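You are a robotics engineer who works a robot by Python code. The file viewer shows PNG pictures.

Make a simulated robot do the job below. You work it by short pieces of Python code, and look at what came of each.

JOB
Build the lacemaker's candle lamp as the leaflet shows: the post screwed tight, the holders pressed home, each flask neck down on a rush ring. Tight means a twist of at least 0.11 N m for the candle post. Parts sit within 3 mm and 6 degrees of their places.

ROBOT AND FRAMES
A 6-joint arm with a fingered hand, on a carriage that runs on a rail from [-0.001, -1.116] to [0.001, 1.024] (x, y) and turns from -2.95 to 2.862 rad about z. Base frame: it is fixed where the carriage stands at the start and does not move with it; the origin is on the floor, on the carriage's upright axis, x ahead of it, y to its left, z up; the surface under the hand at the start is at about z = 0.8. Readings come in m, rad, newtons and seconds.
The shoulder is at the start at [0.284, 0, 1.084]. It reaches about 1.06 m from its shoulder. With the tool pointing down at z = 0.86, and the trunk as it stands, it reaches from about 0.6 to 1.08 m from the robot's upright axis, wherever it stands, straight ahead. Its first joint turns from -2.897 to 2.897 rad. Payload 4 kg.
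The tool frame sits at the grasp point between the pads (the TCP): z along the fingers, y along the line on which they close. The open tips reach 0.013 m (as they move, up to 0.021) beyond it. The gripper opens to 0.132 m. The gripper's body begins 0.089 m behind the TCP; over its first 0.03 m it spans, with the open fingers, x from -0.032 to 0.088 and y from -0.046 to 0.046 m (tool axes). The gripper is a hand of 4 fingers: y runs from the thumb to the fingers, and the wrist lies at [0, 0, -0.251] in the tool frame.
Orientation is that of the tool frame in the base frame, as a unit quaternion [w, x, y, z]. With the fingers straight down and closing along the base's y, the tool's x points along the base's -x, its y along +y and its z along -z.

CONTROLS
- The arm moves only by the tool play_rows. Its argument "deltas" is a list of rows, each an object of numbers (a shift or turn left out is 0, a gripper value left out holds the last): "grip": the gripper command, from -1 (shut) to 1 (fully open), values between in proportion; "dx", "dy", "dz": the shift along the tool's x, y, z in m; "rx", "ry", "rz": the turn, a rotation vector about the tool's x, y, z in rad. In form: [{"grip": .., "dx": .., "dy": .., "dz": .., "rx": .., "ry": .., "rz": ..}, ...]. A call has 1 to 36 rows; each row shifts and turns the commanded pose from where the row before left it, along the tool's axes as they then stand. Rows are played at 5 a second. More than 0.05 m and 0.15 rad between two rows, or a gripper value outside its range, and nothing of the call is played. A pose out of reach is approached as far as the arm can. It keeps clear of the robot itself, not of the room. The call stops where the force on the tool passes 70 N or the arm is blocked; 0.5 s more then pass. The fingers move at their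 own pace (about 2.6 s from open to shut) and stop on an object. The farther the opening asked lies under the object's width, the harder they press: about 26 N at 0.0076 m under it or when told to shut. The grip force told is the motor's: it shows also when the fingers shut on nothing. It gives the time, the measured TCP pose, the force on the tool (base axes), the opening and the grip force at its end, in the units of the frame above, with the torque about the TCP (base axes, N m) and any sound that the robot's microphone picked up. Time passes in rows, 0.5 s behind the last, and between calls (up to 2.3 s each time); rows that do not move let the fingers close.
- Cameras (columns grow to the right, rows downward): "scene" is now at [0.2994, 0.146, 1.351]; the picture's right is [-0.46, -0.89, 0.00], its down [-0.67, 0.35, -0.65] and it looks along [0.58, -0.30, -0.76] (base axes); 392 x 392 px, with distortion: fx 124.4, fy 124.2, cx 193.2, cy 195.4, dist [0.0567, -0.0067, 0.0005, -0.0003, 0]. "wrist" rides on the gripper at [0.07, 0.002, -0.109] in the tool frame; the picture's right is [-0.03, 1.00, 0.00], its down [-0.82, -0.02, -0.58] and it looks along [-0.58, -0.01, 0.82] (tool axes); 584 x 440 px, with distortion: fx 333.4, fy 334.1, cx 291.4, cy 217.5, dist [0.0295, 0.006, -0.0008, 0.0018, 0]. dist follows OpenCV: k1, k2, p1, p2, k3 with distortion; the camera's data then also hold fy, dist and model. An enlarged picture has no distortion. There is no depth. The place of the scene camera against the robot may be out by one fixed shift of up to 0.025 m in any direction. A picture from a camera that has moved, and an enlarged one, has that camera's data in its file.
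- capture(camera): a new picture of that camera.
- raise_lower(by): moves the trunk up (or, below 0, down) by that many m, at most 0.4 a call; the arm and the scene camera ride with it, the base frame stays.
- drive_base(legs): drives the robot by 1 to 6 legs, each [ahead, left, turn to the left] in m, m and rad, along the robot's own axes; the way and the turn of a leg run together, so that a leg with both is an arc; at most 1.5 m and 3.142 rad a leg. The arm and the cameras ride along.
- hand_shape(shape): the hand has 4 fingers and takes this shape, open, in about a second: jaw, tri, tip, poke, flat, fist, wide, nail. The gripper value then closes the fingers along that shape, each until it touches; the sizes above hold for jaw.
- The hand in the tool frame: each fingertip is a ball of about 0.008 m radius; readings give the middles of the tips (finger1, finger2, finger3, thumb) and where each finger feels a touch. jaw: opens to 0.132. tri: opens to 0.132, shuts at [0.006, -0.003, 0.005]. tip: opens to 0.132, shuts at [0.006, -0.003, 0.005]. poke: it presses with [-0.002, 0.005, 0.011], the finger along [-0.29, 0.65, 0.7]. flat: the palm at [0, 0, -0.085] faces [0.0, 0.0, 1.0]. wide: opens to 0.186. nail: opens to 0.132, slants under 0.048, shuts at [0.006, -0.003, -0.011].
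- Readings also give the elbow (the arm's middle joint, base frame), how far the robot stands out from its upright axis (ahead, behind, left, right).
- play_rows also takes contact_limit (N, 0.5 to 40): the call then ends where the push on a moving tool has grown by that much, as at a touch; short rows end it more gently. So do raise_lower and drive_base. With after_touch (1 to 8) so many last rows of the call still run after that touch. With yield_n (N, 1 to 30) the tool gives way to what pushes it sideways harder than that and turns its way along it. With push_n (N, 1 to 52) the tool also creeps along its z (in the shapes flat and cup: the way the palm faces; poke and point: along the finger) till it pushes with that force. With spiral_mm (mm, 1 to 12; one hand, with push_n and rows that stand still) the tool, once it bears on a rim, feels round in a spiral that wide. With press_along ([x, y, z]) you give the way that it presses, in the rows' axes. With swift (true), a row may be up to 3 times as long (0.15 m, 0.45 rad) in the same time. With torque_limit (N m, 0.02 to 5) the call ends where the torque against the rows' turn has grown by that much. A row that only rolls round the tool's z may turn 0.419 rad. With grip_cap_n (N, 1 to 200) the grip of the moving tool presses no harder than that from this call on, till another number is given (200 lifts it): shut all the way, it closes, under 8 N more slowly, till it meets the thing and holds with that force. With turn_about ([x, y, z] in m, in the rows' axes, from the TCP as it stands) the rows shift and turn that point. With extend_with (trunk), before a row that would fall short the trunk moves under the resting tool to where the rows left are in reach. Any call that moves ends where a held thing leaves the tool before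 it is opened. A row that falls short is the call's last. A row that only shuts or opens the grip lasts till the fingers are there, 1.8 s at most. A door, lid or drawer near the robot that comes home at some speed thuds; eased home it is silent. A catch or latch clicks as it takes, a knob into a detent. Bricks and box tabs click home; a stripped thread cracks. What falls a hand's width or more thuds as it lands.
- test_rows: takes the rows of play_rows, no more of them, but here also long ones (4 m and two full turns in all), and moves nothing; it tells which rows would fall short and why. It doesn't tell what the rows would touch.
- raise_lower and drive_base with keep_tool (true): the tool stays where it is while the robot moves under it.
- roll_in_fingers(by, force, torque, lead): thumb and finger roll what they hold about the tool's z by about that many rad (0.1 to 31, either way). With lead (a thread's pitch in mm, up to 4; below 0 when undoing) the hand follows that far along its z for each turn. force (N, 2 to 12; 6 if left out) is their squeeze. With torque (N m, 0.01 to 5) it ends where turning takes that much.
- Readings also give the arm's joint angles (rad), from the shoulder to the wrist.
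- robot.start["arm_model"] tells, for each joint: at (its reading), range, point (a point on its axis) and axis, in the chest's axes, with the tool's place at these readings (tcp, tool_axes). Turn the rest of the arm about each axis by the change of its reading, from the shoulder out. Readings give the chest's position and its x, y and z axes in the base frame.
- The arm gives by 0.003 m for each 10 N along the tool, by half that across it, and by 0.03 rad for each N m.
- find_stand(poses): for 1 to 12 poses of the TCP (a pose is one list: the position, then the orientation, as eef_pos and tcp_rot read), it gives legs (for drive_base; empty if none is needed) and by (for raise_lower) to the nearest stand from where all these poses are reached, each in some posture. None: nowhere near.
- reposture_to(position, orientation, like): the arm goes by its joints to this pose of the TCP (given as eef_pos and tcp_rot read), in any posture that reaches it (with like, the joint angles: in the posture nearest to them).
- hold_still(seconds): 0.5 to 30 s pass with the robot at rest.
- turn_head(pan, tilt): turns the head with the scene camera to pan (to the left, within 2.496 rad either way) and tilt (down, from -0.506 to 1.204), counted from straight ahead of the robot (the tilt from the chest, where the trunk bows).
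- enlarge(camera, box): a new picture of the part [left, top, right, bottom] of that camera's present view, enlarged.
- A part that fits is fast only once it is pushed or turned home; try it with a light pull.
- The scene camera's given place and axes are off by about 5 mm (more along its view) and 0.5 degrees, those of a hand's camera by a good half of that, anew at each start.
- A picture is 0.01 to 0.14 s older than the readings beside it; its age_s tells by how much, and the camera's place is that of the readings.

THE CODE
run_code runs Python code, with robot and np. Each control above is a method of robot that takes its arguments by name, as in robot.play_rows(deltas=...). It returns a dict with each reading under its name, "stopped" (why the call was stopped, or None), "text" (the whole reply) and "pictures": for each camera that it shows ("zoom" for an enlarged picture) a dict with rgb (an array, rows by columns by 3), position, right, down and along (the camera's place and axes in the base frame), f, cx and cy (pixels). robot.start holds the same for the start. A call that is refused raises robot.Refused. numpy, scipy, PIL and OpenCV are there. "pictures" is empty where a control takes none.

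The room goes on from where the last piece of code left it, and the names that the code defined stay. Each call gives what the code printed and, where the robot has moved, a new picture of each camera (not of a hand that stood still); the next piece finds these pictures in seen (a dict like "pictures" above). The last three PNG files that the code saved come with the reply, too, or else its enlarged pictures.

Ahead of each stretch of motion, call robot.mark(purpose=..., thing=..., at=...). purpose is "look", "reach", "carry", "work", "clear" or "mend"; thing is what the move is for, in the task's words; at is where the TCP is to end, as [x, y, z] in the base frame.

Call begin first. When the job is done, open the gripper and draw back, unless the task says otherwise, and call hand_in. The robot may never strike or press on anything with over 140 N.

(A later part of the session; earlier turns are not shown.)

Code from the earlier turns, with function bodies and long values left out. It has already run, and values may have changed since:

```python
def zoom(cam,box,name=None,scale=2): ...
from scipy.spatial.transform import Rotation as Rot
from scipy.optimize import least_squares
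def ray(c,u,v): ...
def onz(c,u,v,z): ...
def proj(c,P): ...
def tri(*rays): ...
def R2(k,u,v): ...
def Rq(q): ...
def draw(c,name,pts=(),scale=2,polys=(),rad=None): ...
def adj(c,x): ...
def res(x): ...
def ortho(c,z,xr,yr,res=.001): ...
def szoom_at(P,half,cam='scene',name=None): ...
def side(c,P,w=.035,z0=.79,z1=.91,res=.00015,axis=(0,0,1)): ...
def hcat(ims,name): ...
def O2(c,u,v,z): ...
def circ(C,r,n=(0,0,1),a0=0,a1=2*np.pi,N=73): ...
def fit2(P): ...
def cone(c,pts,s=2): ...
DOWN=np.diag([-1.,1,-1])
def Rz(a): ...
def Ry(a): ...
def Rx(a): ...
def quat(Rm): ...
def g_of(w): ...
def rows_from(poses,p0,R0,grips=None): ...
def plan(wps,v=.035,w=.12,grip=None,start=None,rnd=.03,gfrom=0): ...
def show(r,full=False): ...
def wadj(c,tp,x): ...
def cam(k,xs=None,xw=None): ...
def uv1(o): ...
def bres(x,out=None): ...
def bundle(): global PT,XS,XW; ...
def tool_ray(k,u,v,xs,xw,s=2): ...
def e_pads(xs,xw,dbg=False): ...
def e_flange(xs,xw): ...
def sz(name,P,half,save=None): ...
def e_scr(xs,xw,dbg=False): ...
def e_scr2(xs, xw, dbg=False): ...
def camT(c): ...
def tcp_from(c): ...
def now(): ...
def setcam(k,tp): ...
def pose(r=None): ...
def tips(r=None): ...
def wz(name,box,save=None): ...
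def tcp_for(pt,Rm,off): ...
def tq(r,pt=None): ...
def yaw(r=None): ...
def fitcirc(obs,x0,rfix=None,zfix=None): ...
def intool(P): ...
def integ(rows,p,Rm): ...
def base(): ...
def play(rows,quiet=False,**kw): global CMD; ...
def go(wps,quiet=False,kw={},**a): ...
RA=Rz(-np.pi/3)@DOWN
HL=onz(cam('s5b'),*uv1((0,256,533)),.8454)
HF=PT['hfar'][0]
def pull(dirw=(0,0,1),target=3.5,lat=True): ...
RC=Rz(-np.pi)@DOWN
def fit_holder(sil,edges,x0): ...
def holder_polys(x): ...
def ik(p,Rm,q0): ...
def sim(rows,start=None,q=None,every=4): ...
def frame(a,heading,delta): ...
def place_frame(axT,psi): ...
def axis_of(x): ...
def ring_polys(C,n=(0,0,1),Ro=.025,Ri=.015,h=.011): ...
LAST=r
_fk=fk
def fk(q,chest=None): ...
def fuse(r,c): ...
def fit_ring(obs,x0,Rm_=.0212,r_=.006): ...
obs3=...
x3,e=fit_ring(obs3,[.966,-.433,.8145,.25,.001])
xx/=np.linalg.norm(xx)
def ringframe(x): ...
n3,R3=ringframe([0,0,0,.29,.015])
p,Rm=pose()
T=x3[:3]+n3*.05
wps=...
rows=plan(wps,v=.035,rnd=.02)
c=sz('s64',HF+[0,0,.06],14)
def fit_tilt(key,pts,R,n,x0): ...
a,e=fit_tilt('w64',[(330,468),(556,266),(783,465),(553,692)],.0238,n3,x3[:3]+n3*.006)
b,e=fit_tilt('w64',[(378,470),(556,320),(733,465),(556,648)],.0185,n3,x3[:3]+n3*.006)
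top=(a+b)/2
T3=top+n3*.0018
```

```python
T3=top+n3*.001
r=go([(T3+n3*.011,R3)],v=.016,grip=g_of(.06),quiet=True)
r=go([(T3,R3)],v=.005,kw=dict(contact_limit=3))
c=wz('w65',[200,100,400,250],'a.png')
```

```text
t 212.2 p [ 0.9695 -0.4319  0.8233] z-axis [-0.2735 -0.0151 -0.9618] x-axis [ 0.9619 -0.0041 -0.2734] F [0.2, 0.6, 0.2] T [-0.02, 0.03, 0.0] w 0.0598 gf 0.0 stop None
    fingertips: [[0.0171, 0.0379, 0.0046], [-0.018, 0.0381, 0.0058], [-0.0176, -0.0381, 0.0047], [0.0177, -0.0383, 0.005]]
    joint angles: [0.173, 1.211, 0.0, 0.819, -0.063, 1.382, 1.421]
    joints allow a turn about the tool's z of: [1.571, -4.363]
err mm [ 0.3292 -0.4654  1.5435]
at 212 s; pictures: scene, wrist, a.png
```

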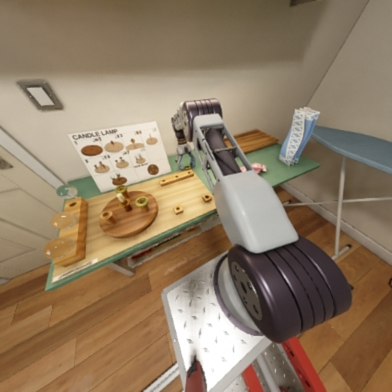

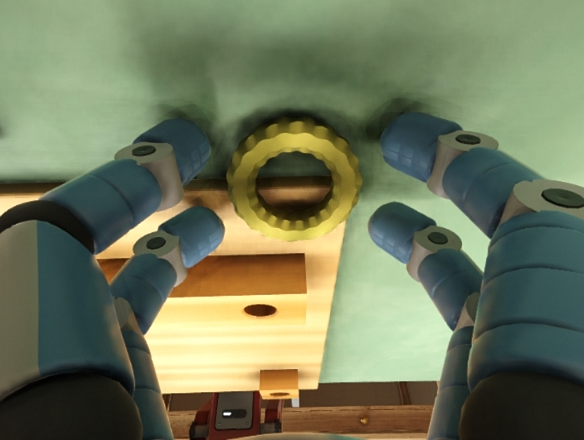

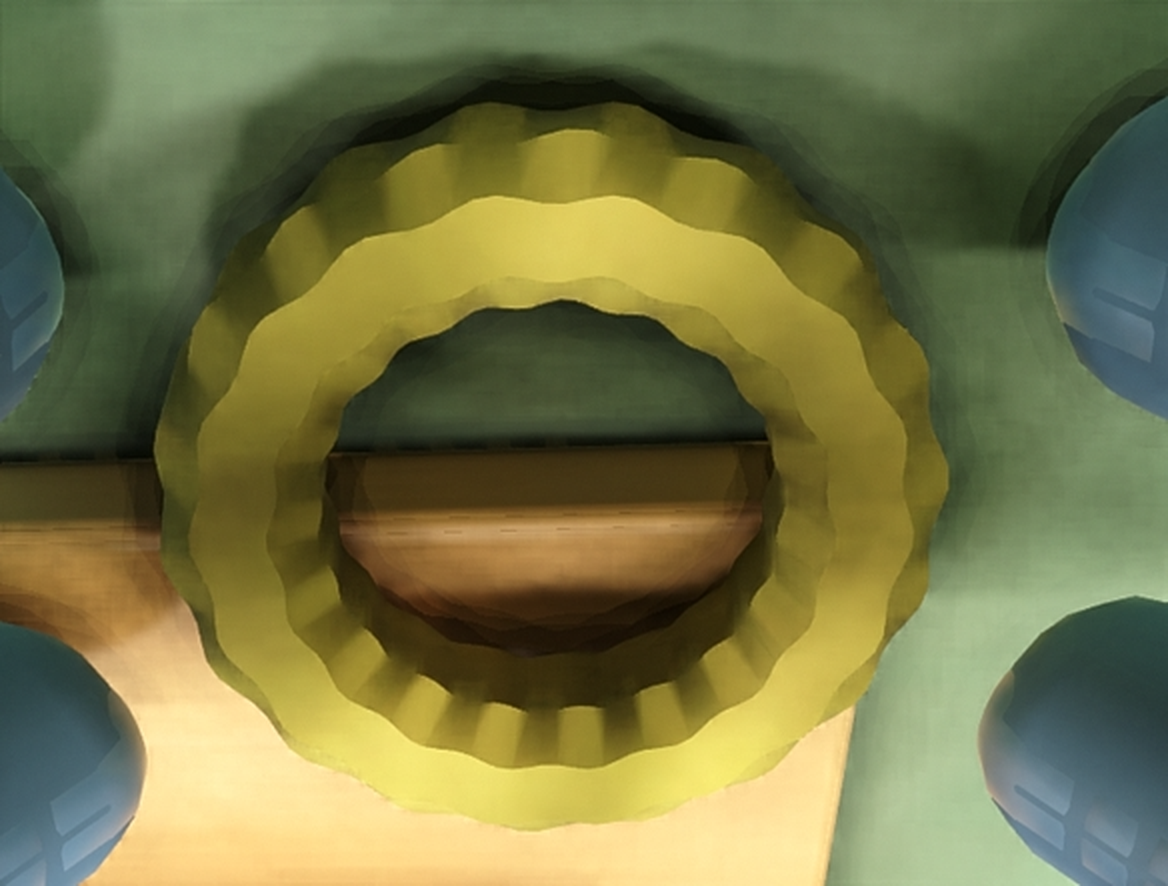

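```python
r=play([dict(dz=.0015),dict(grip=-1)]+[dict(grip=-1)]*3,grip_cap_n=9)
c=wz('w66',[200,100,400,250],'a.png')
```

```text
t 214.1 p [ 0.9693 -0.4318  0.821 ] z-axis [-0.2745 -0.0148 -0.9615] x-axis [ 0.9616 -0.004  -0.2745] F [0.8, 0.4, -1.0] T [0.0, -0.01, 0.0] w 0.0344 gf 8.9 stop None
    mean force: [-0.09, 0.08, 0.19]
    fingertips: [[0.0178, 0.0258, 0.0047], [-0.0181, 0.0257, 0.0049], [-0.0172, -0.0251, 0.006], [0.0189, -0.0241, 0.0051]]
    touch: [[0.0149, 0.0197, 0.0053], [-0.0157, 0.0214, 0.0048], [-0.015, -0.0192, 0.0047], [0.0166, -0.0203, 0.0054]]
    joint angles: [0.173, 1.215, 0.0, 0.817, -0.063, 1.382, 1.421]
    joints allow a turn about the tool's z of: [1.571, -4.363]
at 214 s; pictures: scene, wrist, a.png
```

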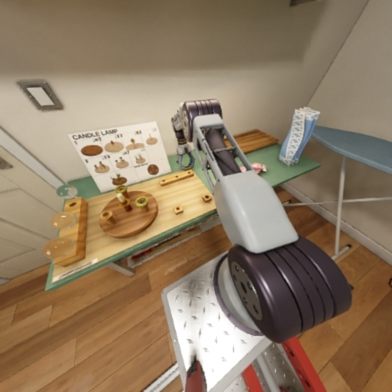

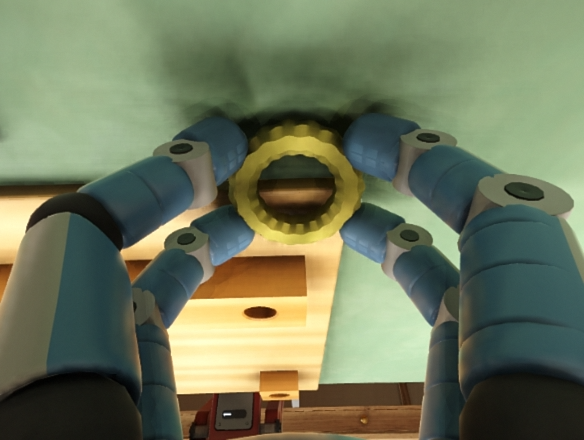

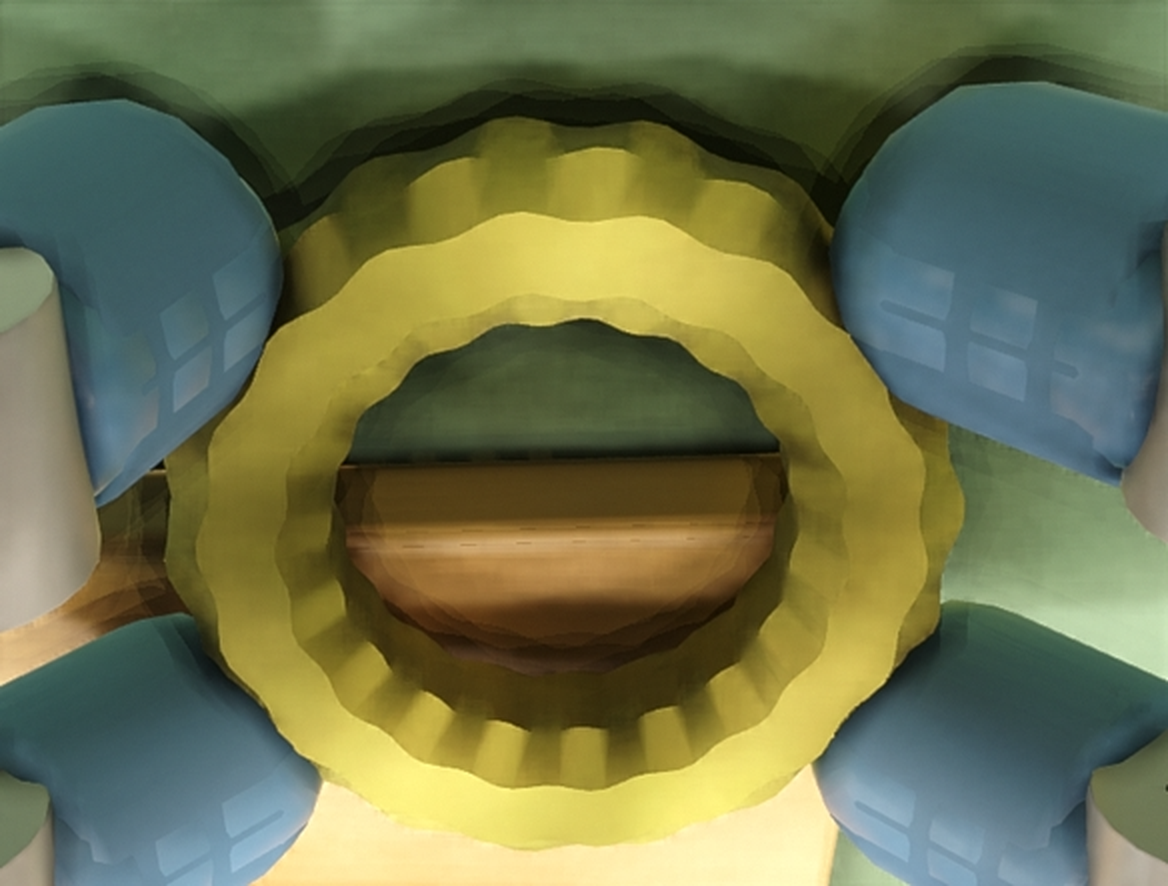

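```python
p,Rm=pose()
robot.mark(purpose='carry',thing='rush ring',at=[HL[0],HL[1],.921])
wps=[(p+[0,0,.045],R3),([.715,-.425,1.0],RA)]
rows=plan(wps,v=.035,w=.14,rnd=.02); sim(rows)
r=go(wps,v=.035,w=.14,rnd=.02)
assert not r['stopped'] and r['width']>.03
r=robot.drive_base(legs=[[0,HL[1]-pose()[0][1],0]]); LAST=r; CMD=None; print(r['text'])
```

```text
0 [ 0.969 -0.432  0.831] [ 0.17  1.2   0.82 -0.06  1.4   1.42] dq 0.01 wrist [ 1.039 -0.428  1.072] 
4 [ 0.925 -0.431  0.889] [ 0.17  0.96  1.16 -0.1   1.25  1.08] dq 0.12 wrist [ 0.985 -0.416  1.132] 
8 [ 0.861 -0.429  0.923] [ 0.18  0.72  1.53 -0.13  1.04  0.58] dq 0.13 wrist [ 0.902 -0.407  1.17 ] 
12 [ 0.797 -0.427  0.957] [ 0.21  0.51  1.81 -0.12  0.89  0.02] dq 0.15 wrist [ 0.817 -0.408  1.207] 
16 [ 0.733 -0.425  0.991] [ 0.27  0.32  2.02 -0.03  0.81 -0.62] dq 0.17 wrist [ 0.736 -0.42   1.242] 
18 [ 0.715 -0.425  1.   ] [ 0.29  0.27  2.07 -0.    0.81 -0.81] dq 0.05 wrist [ 0.715 -0.425  1.251] 
t 218.4 p [ 0.7153 -0.4255  1.0016] z-axis [-0.0027  0.0014 -1.    ] x-axis [-0.4971  0.8677  0.0026] F [0.0, 0.3, 0.6] T [0.0, -0.04, 0.01] w 0.0344 gf 8.8 stop None
    fingertips: [[0.0178, 0.0258, 0.0047], [-0.0181, 0.0257, 0.0049], [-0.0172, -0.0251, 0.006], [0.0189, -0.0241, 0.0051]]
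    touch: [[0.0159, 0.0201, 0.0047], [-0.0157, 0.0205, 0.0045], [-0.0152, -0.0199, 0.0042], [0.0162, -0.0185, 0.0048]]
    joint angles: [0.29, 0.267, 0.0, 2.063, 0.002, 0.815, -0.812]
    joints allow a turn about the tool's z of: [3.84, -2.094]
err mm [ 0.301  -0.4659  1.5937]
t: 221.8
eef_pos: [0.7157, 0.0441, 1.0003]
tcp_rot: [-0.002, 0.504, 0.864, -0.001]
ft_force: [-0.6, 0.0, 0.1]
ft_torque: [-0.01, 0.01, 0.01]
width: 0.0349
gripper_force: 9.3
shape: tip
fingertips: [[0.0181, 0.0238, 0.0049], [-0.0181, 0.0257, 0.0049], [-0.018, -0.0252, 0.004], [0.0176, -0.0247, 0.0042]]
touch: [[0.0158, 0.0198, 0.0051], [-0.0169, 0.021, 0.005], [-0.0149, -0.0199, 0.0041], [0.0165, -0.0201, 0.0049]]
joint angles: [0.29, 0.269, 0.0, 2.061, 0.002, 0.815, -0.81]
elbow: [0.4287, 0.1267, 1.4852]
trunk travel left (down, up): [-0.4, 0.228]
robot x, y, heading: [0.0011, 0.1794, -0.007]
stands out: [0.784, 0.3, 1.079, 1.522]
chest position: [0.2836, 0.1747, 1.0839]
chest axes: [[1.0, -0.0052, 0.0], [0.0052, 1.0, 0.0], [0.0, 0.0, 1.0]]
head pan, tilt: [-0.475, 0.859]
at 222 s; pictures: scene, wrist
```

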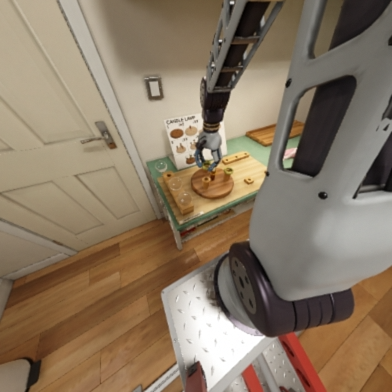

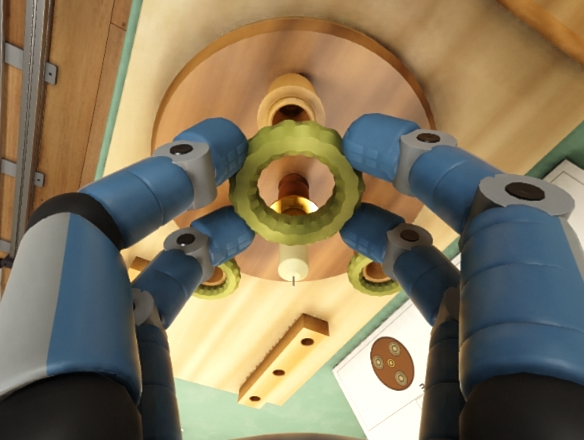

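```python
CH=np.array([.2838,.1747,1.084]); CHR=Rz(-.0052)
def fk(q,chest=None):
    p,Rm=_fk(q,np.zeros(3)); return CH+CHR@p,CHR@Rm
print(fk(LAST['joint angles'])[0],LAST['eef_pos'],now()[0])
T=np.array([HL[0]+.0008,HL[1],.932])
r=go([(T,RA)],v=.02)
c=wz('w67',[200,100,400,250],'a.png')
```

```text
[0.7152 0.0439 1.001 ] [0.7157, 0.0441, 1.0003] [0.7136 0.0425 1.0008]
t 223.5 p [0.7163 0.0376 0.9326] z-axis [ 0.0022 -0.0011 -1.    ] x-axis [-0.4993  0.8664 -0.0021] F [-0.4, -0.7, -0.5] T [0.02, -0.03, -0.04] w 0.0349 gf 9.3 stop None
    fingertips: [[0.0181, 0.0238, 0.0049], [-0.0181, 0.0257, 0.0049], [-0.018, -0.0252, 0.004], [0.0176, -0.0247, 0.0042]]
    touch: [[0.0159, 0.0199, 0.0052], [-0.016, 0.0219, 0.0048], [-0.0149, -0.0194, 0.0041], [0.0161, -0.0203, 0.0053]]
    joint angles: [0.3, 0.386, 0.0, 2.117, 0.0, 0.637, -0.829]
    joints allow a turn about the tool's z of: [3.84, -2.094]
err mm [ 0.4397 -0.4613  0.6068]
at 224 s; pictures: scene, wrist, a.png
```

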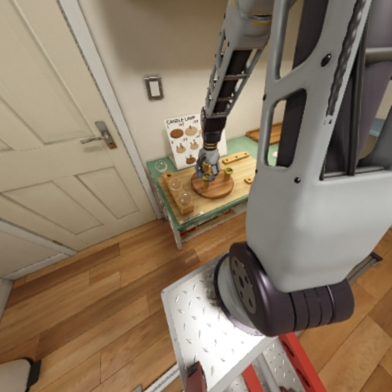

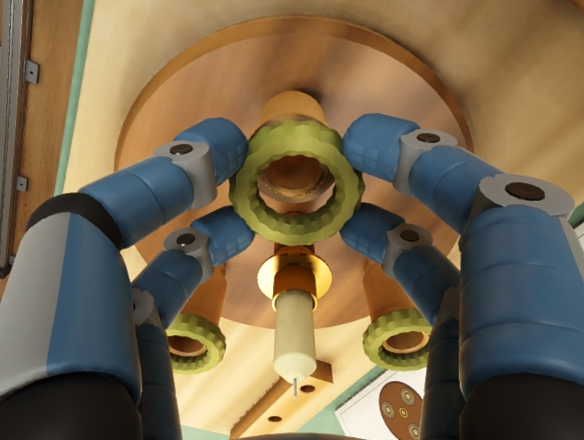

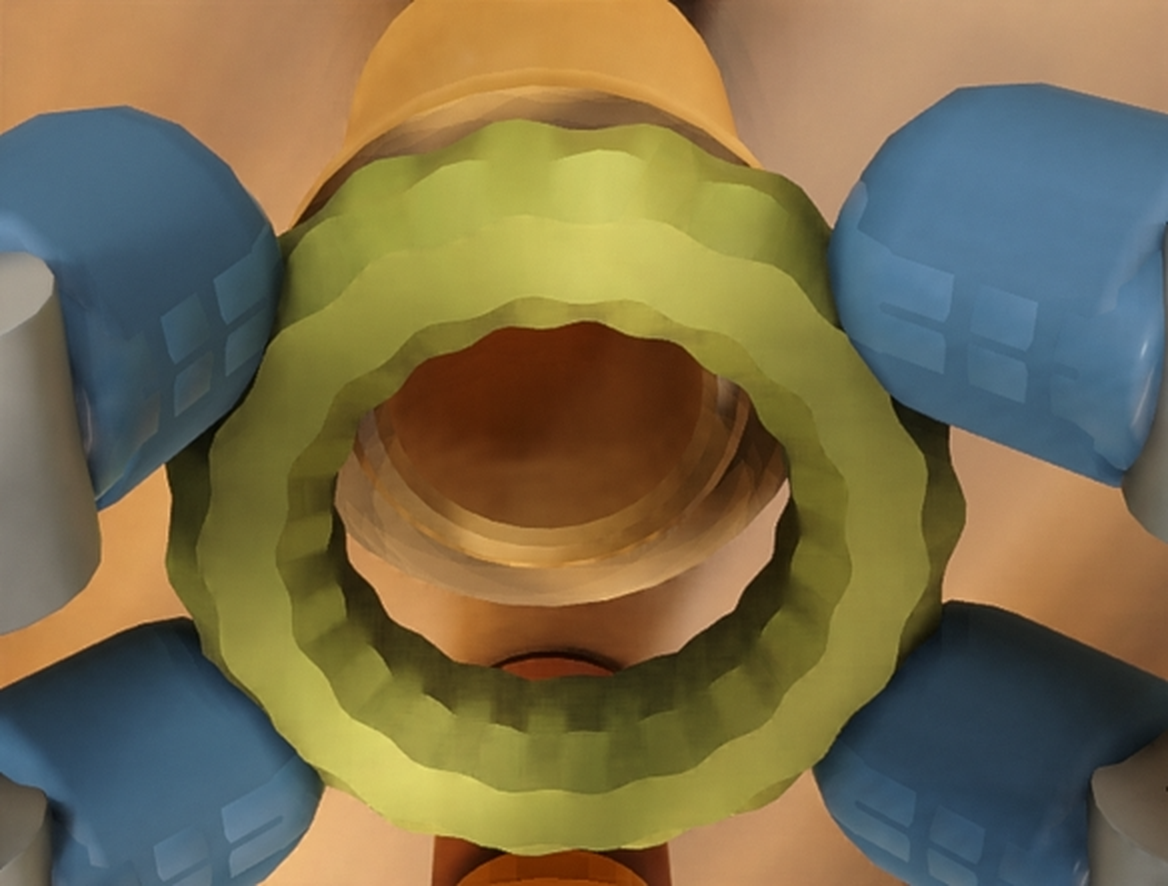

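```python
p,Rm=pose()
h,e=fitcirc([('w67',[(390,400),(545,528),(703,392),(440,492),(652,490)])],[*HL[:2],.911,.0116],rfix=.0116,zfix=.9113); print('bore',h,e)
h2,e=fitcirc([('w67',[(550,606),(345,530),(770,503),(545,86),(350,172),(730,152)])],[*HL[:2],.906,.0214],rfix=.0214); print('flange',h2,e)
a,e=fitcirc([('w67',[(200,530),(565,220),(926,520),(563,851)])],[*HL[:2],.931,.0238],rfix=.0238); print('ring top',a,e,intool(a))
b,e=fitcirc([('w67',[(281,530),(565,300),(848,520),(563,792)])],[*HL[:2],.931,.0185],rfix=.0185); print('ring top in',b,e,intool(b))
d=(h[:2]+h2[:2])/2-(a[:2]+b[:2])/2; print(d)
assert np.linalg.norm(d)<.004
T=p+[d[0]*.9,d[1]*.9,0]
ps=[(np.array([T[0],T[1],z]),Rm) for z in np.r_[.930,.9283]]
r=play(rows_from(ps,p,Rm),contact_limit=2.5); print(pose()[0]-T)
c=wz('w68',[200,100,400,250],'a.png')
```

```text
bore [0.715  0.0388 0.9113 0.0116] 5.9460569634151375e-05
flange [0.7155 0.0382 0.9059 0.0214] 0.0003461881692276847
ring top [0.7169 0.0374 0.9327 0.0238] 0.00017582717466911243 [-0.0005  0.0004 -0.0001]
ring top in [0.7166 0.0381 0.9335 0.0185] 0.00010259066015807713 [ 0.0002  0.0005 -0.0009]
[-0.0015  0.0008]
t 224.4 p [0.7156 0.0387 0.9282] z-axis [ 0.0041 -0.0017 -1.    ] x-axis [-0.4998  0.8662 -0.0035] F [-0.2, 0.2, -0.9] T [0.0, 0.02, 0.0] w 0.0349 gf 8.9 stop None
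    fingertips: [[0.0181, 0.0238, 0.0049], [-0.0181, 0.0257, 0.0049], [-0.018, -0.0252, 0.004], [0.0176, -0.0247, 0.0042]]
    touch: [[0.0154, 0.0199, 0.0052], [-0.0162, 0.0206, 0.0046], [-0.0149, -0.02, 0.0043], [0.0162, -0.0203, 0.0051]]
    joint angles: [0.298, 0.391, 0.0, 2.124, 0.0, 0.621, -0.827]
    joints allow a turn about the tool's z of: [3.84, -2.094]
[ 0.0007  0.0004 -0.0044]
at 224 s; pictures: scene, wrist, a.png
```

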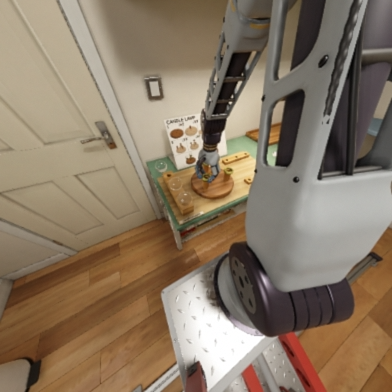

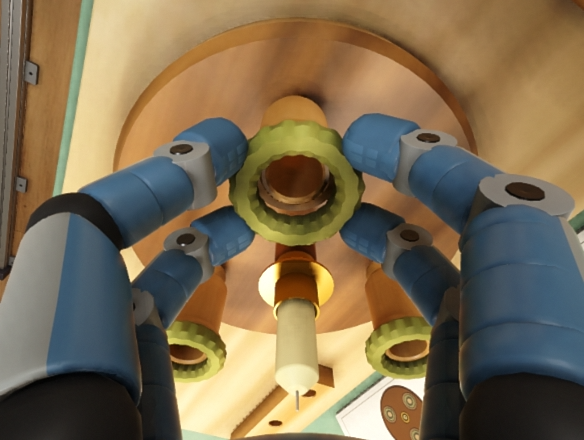

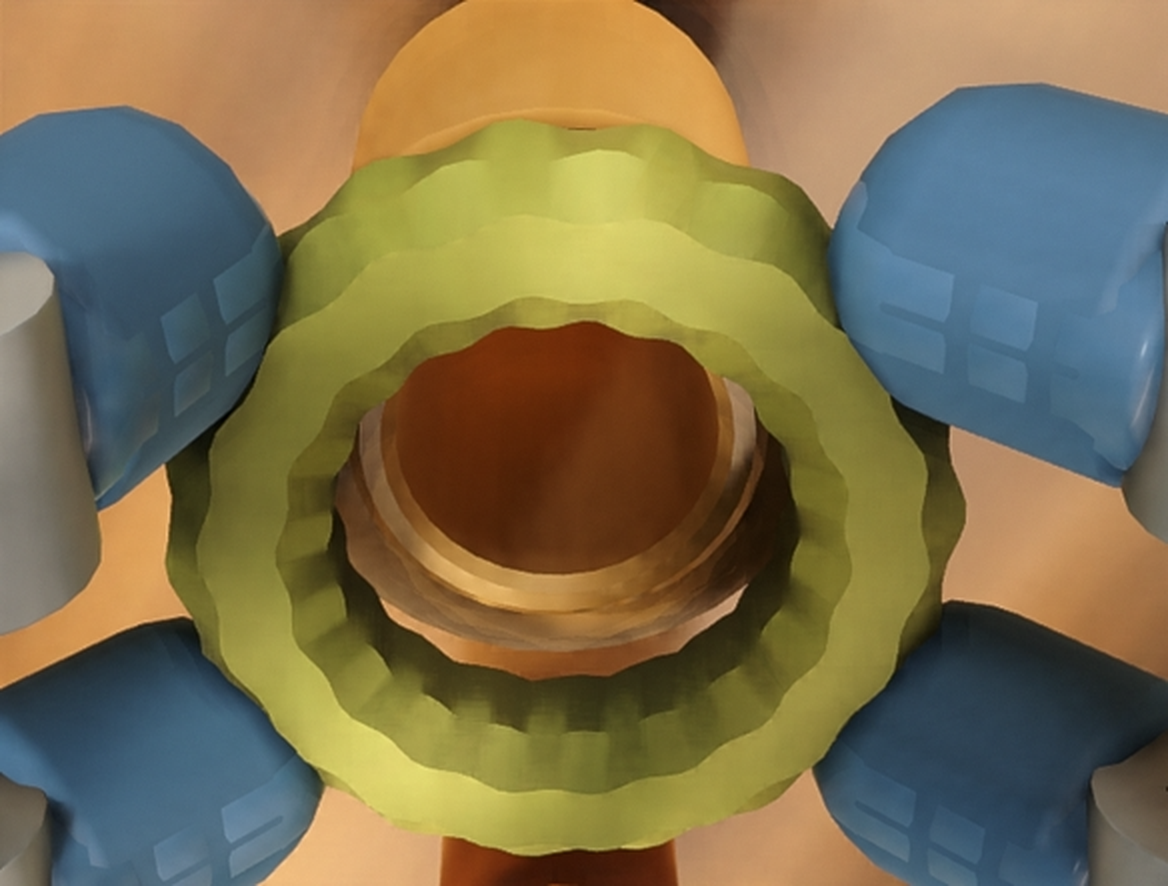

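```python
p,Rm=pose()
h,e=fitcirc([('w68',[(397,432),(558,574),(719,425),(445,533),(668,533)])],[*HL[:2],.911,.0116],rfix=.0116,zfix=.9113); print('bore',h,e)
a,e=fitcirc([('w68',[(200,530),(565,220),(926,520),(563,851)])],[*HL[:2],.931,.0238],rfix=.0238)
b,e=fitcirc([('w68',[(281,530),(565,300),(848,520),(563,792)])],[*HL[:2],.931,.0185],rfix=.0185)
d=h[:2]-(a[:2]+b[:2])/2; print(d)
T=p+[d[0]*.7,d[1]*.7,0]
ps=[(np.array([T[0],T[1],z]),Rm) for z in np.arange(.927,.916,-.0012)]
r=play(rows_from(ps,p,Rm),contact_limit=2.5); print(pose()[0])
c=wz('w69',[200,100,400,250],'a.png')
c=sz('s69a',[.657,.193,.88],16,'b.png'); c=sz('s69b',[.96,.21,.86],10,'c.png')
```

```text
bore [0.7157 0.0391 0.9113 0.0116] 4.850034922434382e-05
[-0.0003  0.0002]
t 226.5 p [0.7147 0.0398 0.9212] z-axis [ 0.0033 -0.0002 -1.    ] x-axis [-0.4997  0.8662 -0.0018] F [0.6, 0.4, 0.8] T [0.01, 0.0, 0.01] w 0.0348 gf 8.5 stop stopped in row 8: the force on the tool changed by as much as was asked; the commanded pose now lies on the row's line, as far along as the tool got
    fingertips: [[0.0177, 0.025, 0.0051], [-0.0181, 0.0257, 0.0049], [-0.018, -0.0252, 0.004], [0.0176, -0.0247, 0.0042]]
    touch: [[0.0152, 0.0202, 0.0059], [-0.0158, 0.0207, 0.0051], [-0.015, -0.0199, 0.0042], [0.0161, -0.02, 0.0047]]
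    joint angles: [0.298, 0.403, 0.0, 2.131, 0.002, 0.604, -0.829]
    joints allow a turn about the tool's z of: [3.84, -2.094]
    stopped in row 8: the force on the tool changed by as much as was asked; the commanded pose now lies on the row's line, as far along as the tool got
[0.7147 0.0398 0.9212]
at 227 s; pictures: scene, wrist, a.png, b.png, c.png
```

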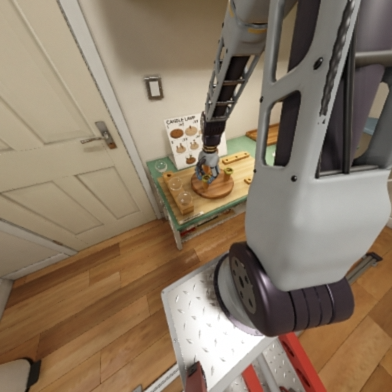

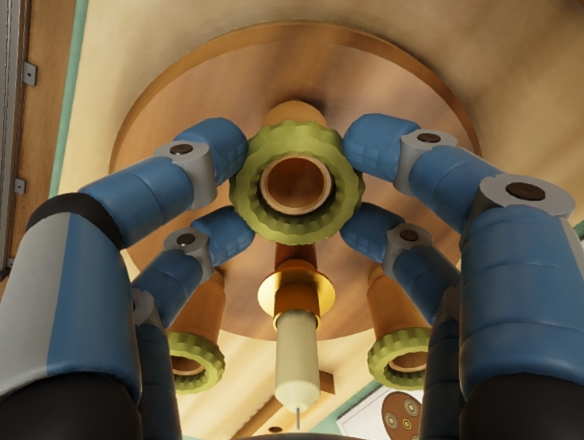

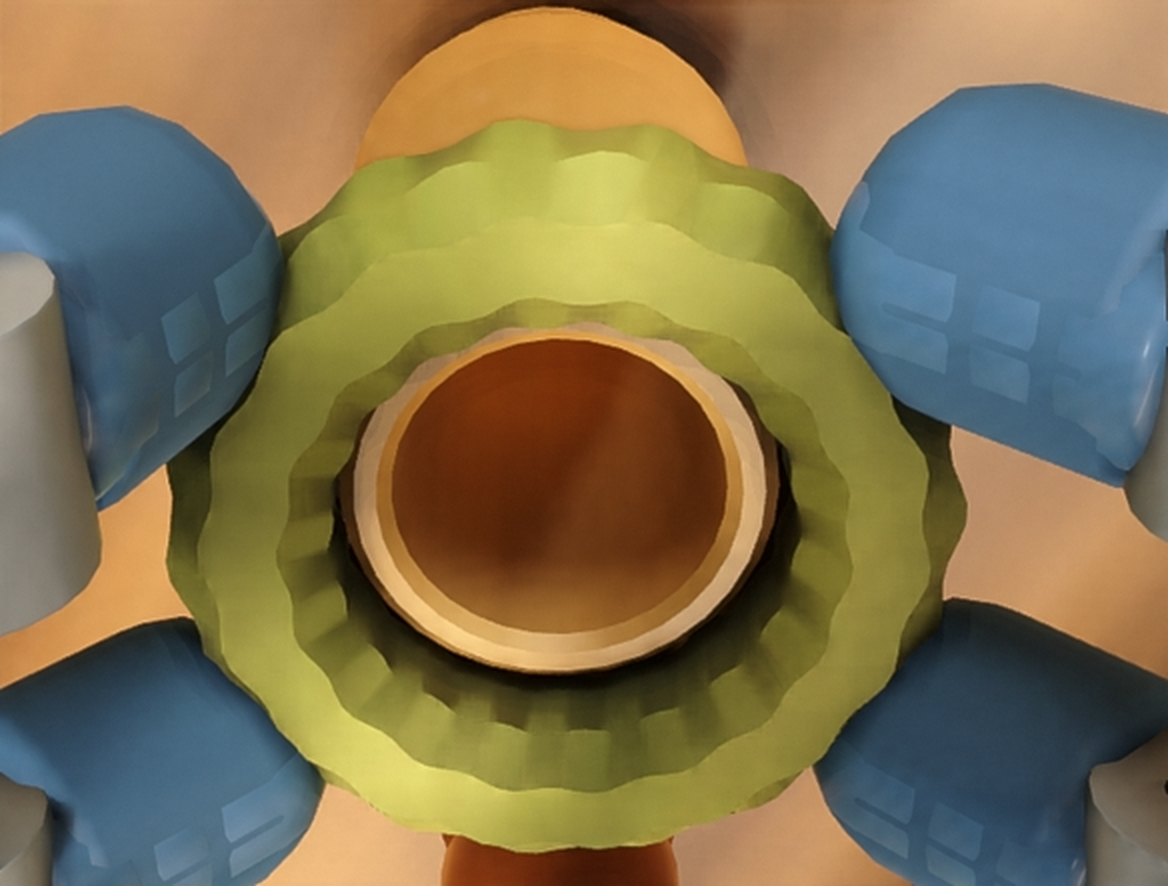

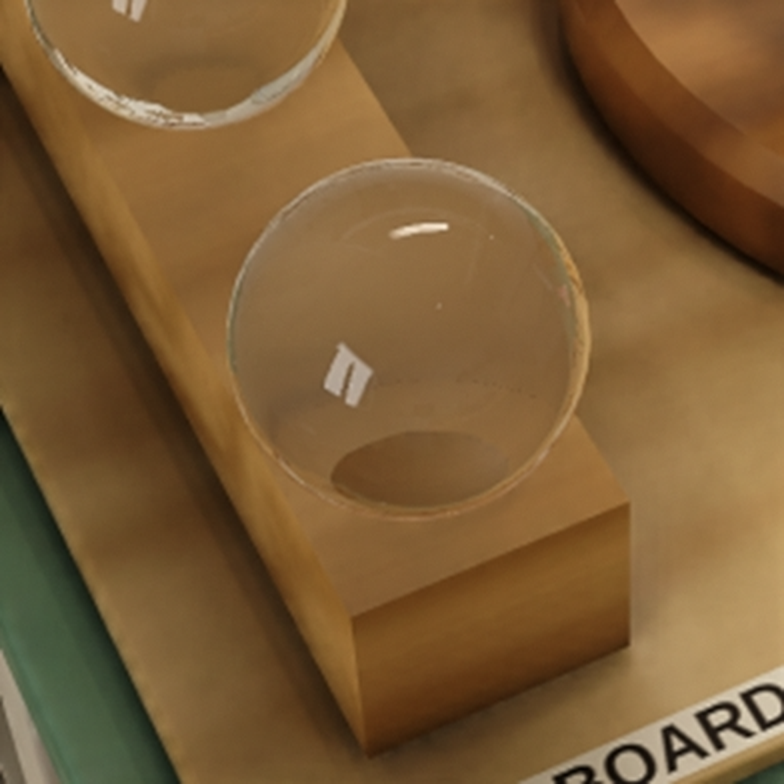

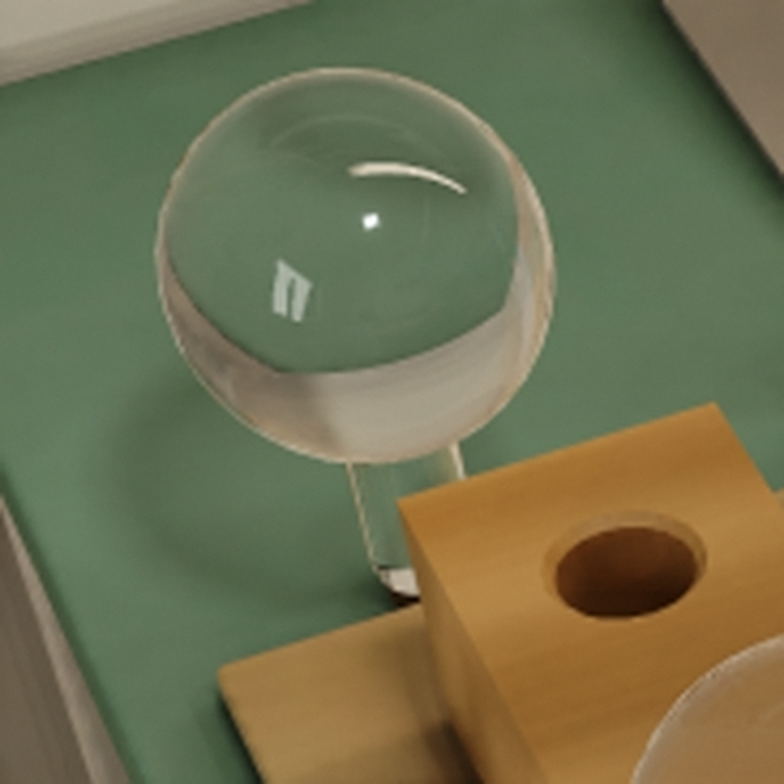

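```python
def fit_sph(obs,x0,R=None):
    rs=[ray(cam(k),*uv1((0,u,v))) for k,pts in obs for u,v in pts]
    s=least_squares(lambda x:[np.linalg.norm(np.cross(x[:3]-o,d))-(R or x[3]) for o,d in rs]+[1e-5*(x[3]-.035)],np.r_[x0,.035],x_scale=.001); return s.x,np.abs(s.fun).max()
o1=[('s_fl2',[(174,550),(308,421),(443,548),(308,680),(213,459),(402,458),(215,644),(405,640)]),('s69a',[(226,338),(405,157),(591,338),(410,521),(279,211),(537,210),(281,468),(538,468)])]
o3=[('s_fl1',[(131,335),(290,189),(485,360),(330,511),(180,232),(420,232),(190,455),(440,462)]),('s69b',[(155,255),(340,67),(555,275),(370,464),(210,125),(490,122),(220,408),(500,405)])]
print(fit_sph(o1,[.657,.193,.889])); print(fit_sph(o3,[.97,.21,.875]))
c=sz('s69c',[.772,.192,.88],14,'c.png')
F3,_=fit_sph(o3,[.97,.21,.875],R=.035); print(F3)
side(cam('s69b'),F3[:3],w=.045,z0=.79,z1=.93).save('a.png')
```

```text
(array([0.6597, 0.1888, 0.8903, 0.035 ]), np.float64(0.0010852834399184483))
(array([0.9742, 0.2073, 0.8756, 0.0351]), np.float64(0.000756981800052077))
[0.9738 0.2073 0.8759 0.035 ]
at 227 s; pictures: c.png, a.png
```

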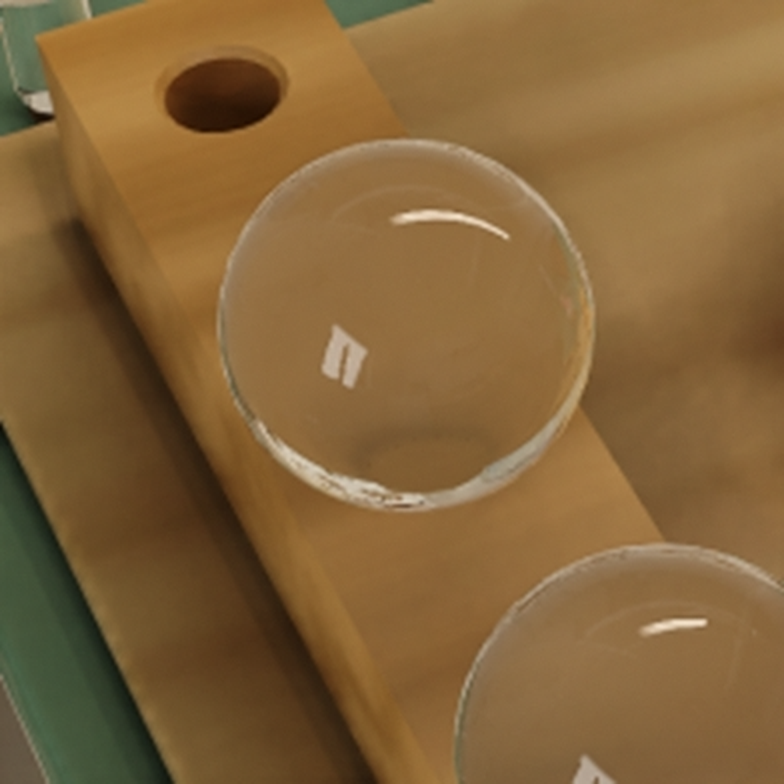

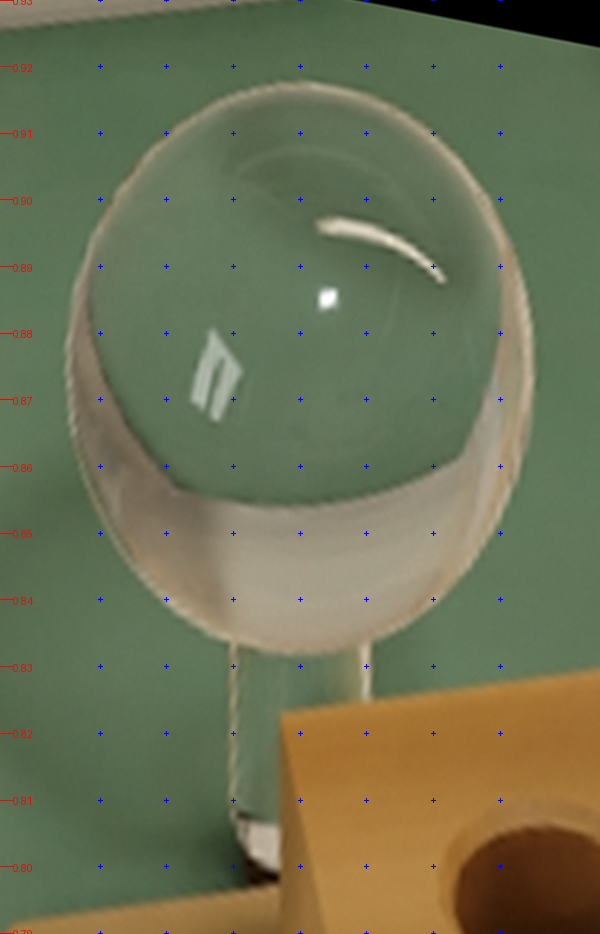

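```python
F1,_=fit_sph(o1,[.657,.193,.889],R=.035); F1=F1[:3]
robot.mark(purpose='clear',thing='rush ring',at=[.715,.04,.96])
r=play([dict(grip=g_of(.058))]*2,quiet=True)
p,Rm=pose(); CMD=None
RF1=Rz(np.radians(-30))@DOWN
robot.mark(purpose='reach',thing='flask',at=(F1+[0,0,.002]).tolist())
T=F1+[0,0,.055]
r=go([([p[0],p[1],.96],RA),([T[0],T[1]-.01,.965],RF1),(T,RF1)],v=.03,rnd=.015,grip=g_of(.092),gfrom=4)
c=wz('w70',[150,20,450,246],'a.png'); c=sz('s70',HL+[0,0,.06],14); side(c,HL,z0=.83,z1=.95).save('c.png')
```

```text
t 230.5 p [0.6573 0.1894 0.9449] z-axis [-0.0037  0.0025 -1.    ] x-axis [-0.8653  0.5011  0.0045] F [0.0, 0.3, 0.7] T [0.03, 0.01, -0.01] w 0.0894 gf 0.1 stop None
    fingertips: [[0.0185, 0.0536, 0.0049], [-0.0183, 0.0531, 0.0056], [-0.0173, -0.0542, 0.0046], [0.0192, -0.0546, 0.0048]]
    joint angles: [-0.044, 0.227, 0.0, 2.332, 0.005, 0.586, -1.012]
    joints allow a turn about the tool's z of: [4.014, -1.92]
err mm [-2.3247  0.674  -0.4298]
at 231 s; pictures: scene, wrist, a.png, c.png
```

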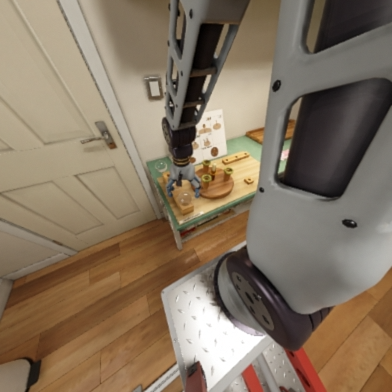

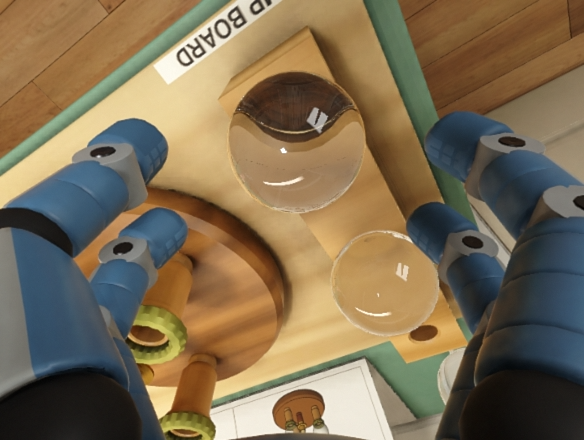

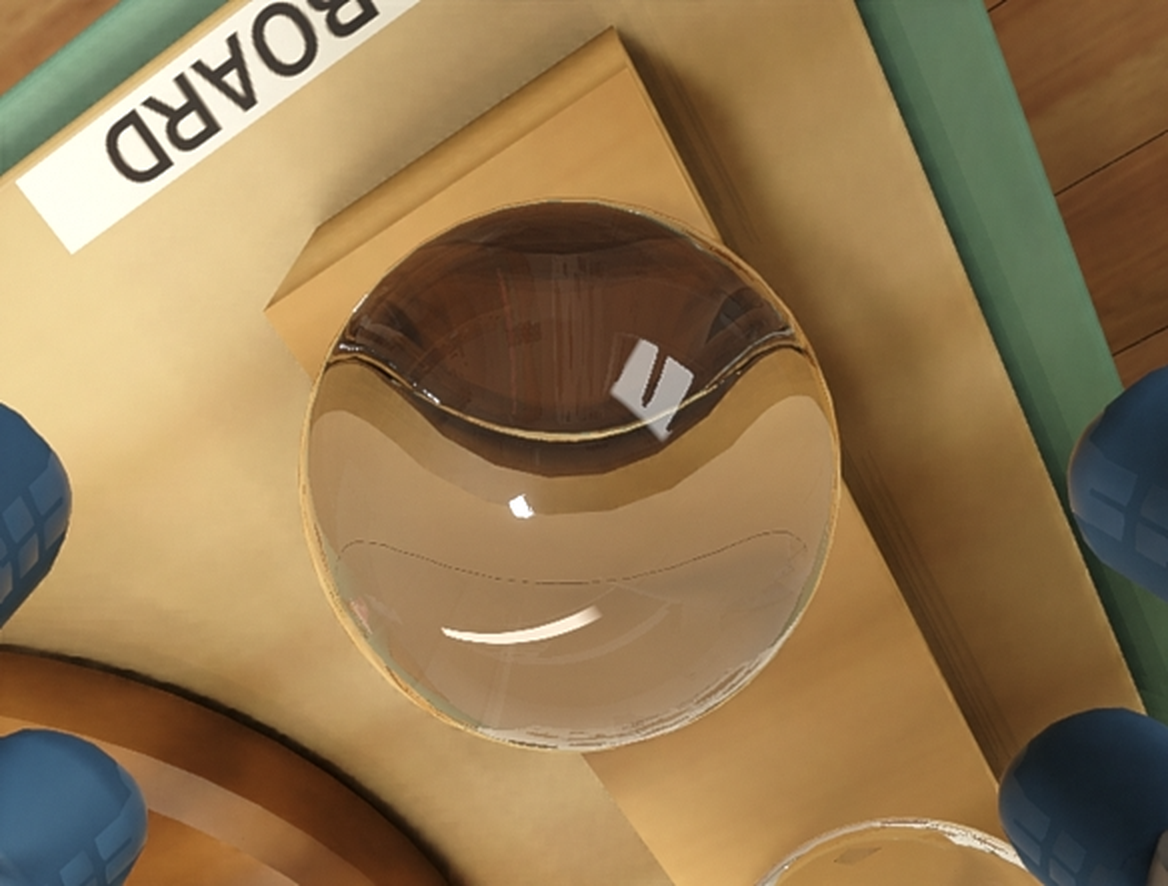

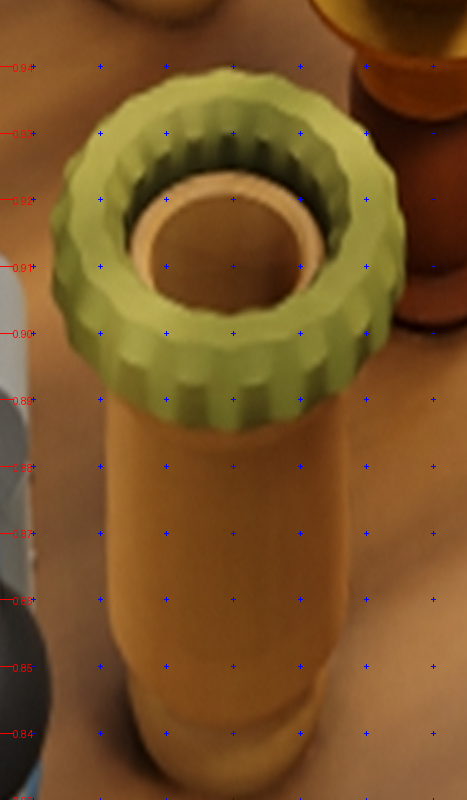

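```python
print(fit_sph([('w70',[(298,478),(570,198),(843,475),(570,752)])],F1,R=.035))
print(pose())
```

```text
(array([0.6593, 0.1893, 0.8919, 0.035 ]), np.float64(0.00012624839653773562))
(array([0.6573, 0.1894, 0.9449]), array([[-0.8653,  0.5012, -0.0037],
       [ 0.5011,  0.8654,  0.0025],
       [ 0.0045,  0.0003, -1.    ]]))
at 231 s; pictures: none, as the robot has not moved
```

```python
F1=np.array([0.6594,0.1891,0.8911])
T=F1+[0,0,.002]
robot.mark(purpose='reach',thing='flask',at=T.tolist())
r=go([(T,RF1)],v=.025,kw=dict(contact_limit=4))
print(pose())
```

```text
t 232.9 p [0.6596 0.1883 0.8934] z-axis [-0.0034  0.0037 -1.    ] x-axis [-0.8647  0.5023  0.0048] F [0.2, -0.8, 0.5] T [0.01, -0.02, 0.01] w 0.0894 gf 0.2 stop None
    fingertips: [[0.0185, 0.0536, 0.0049], [-0.0183, 0.0531, 0.0056], [-0.0173, -0.0542, 0.0046], [0.0192, -0.0546, 0.0048]]
    joint angles: [-0.04, 0.347, 0.0, 2.36, 0.009, 0.438, -1.018]
    joints allow a turn about the tool's z of: [4.014, -1.92]
err mm [ 0.1689 -0.7742  0.2756]
(array([0.6596, 0.1883, 0.8934]), array([[-0.8647,  0.5023, -0.0034],
       [ 0.5023,  0.8647,  0.0037],
       [ 0.0048,  0.0014, -1.    ]]))
at 233 s; pictures: scene, wrist
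```

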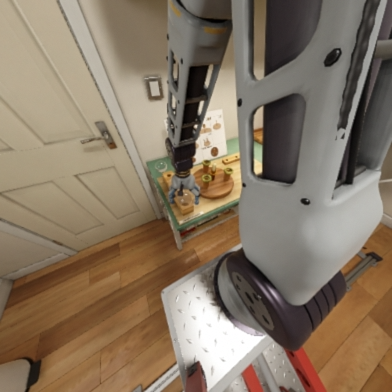

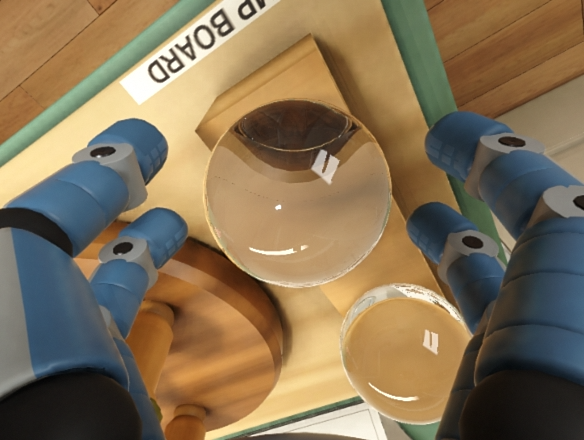

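```python
c=wz('w71',[150,80,450,306],'a.png')
draw(c,'b.png',[F1],rad=.035*1.0)
print(intool(F1))
```

```text
[0.0005 0.0006 0.0023]
at 233 s; pictures: a.png, b.png
```

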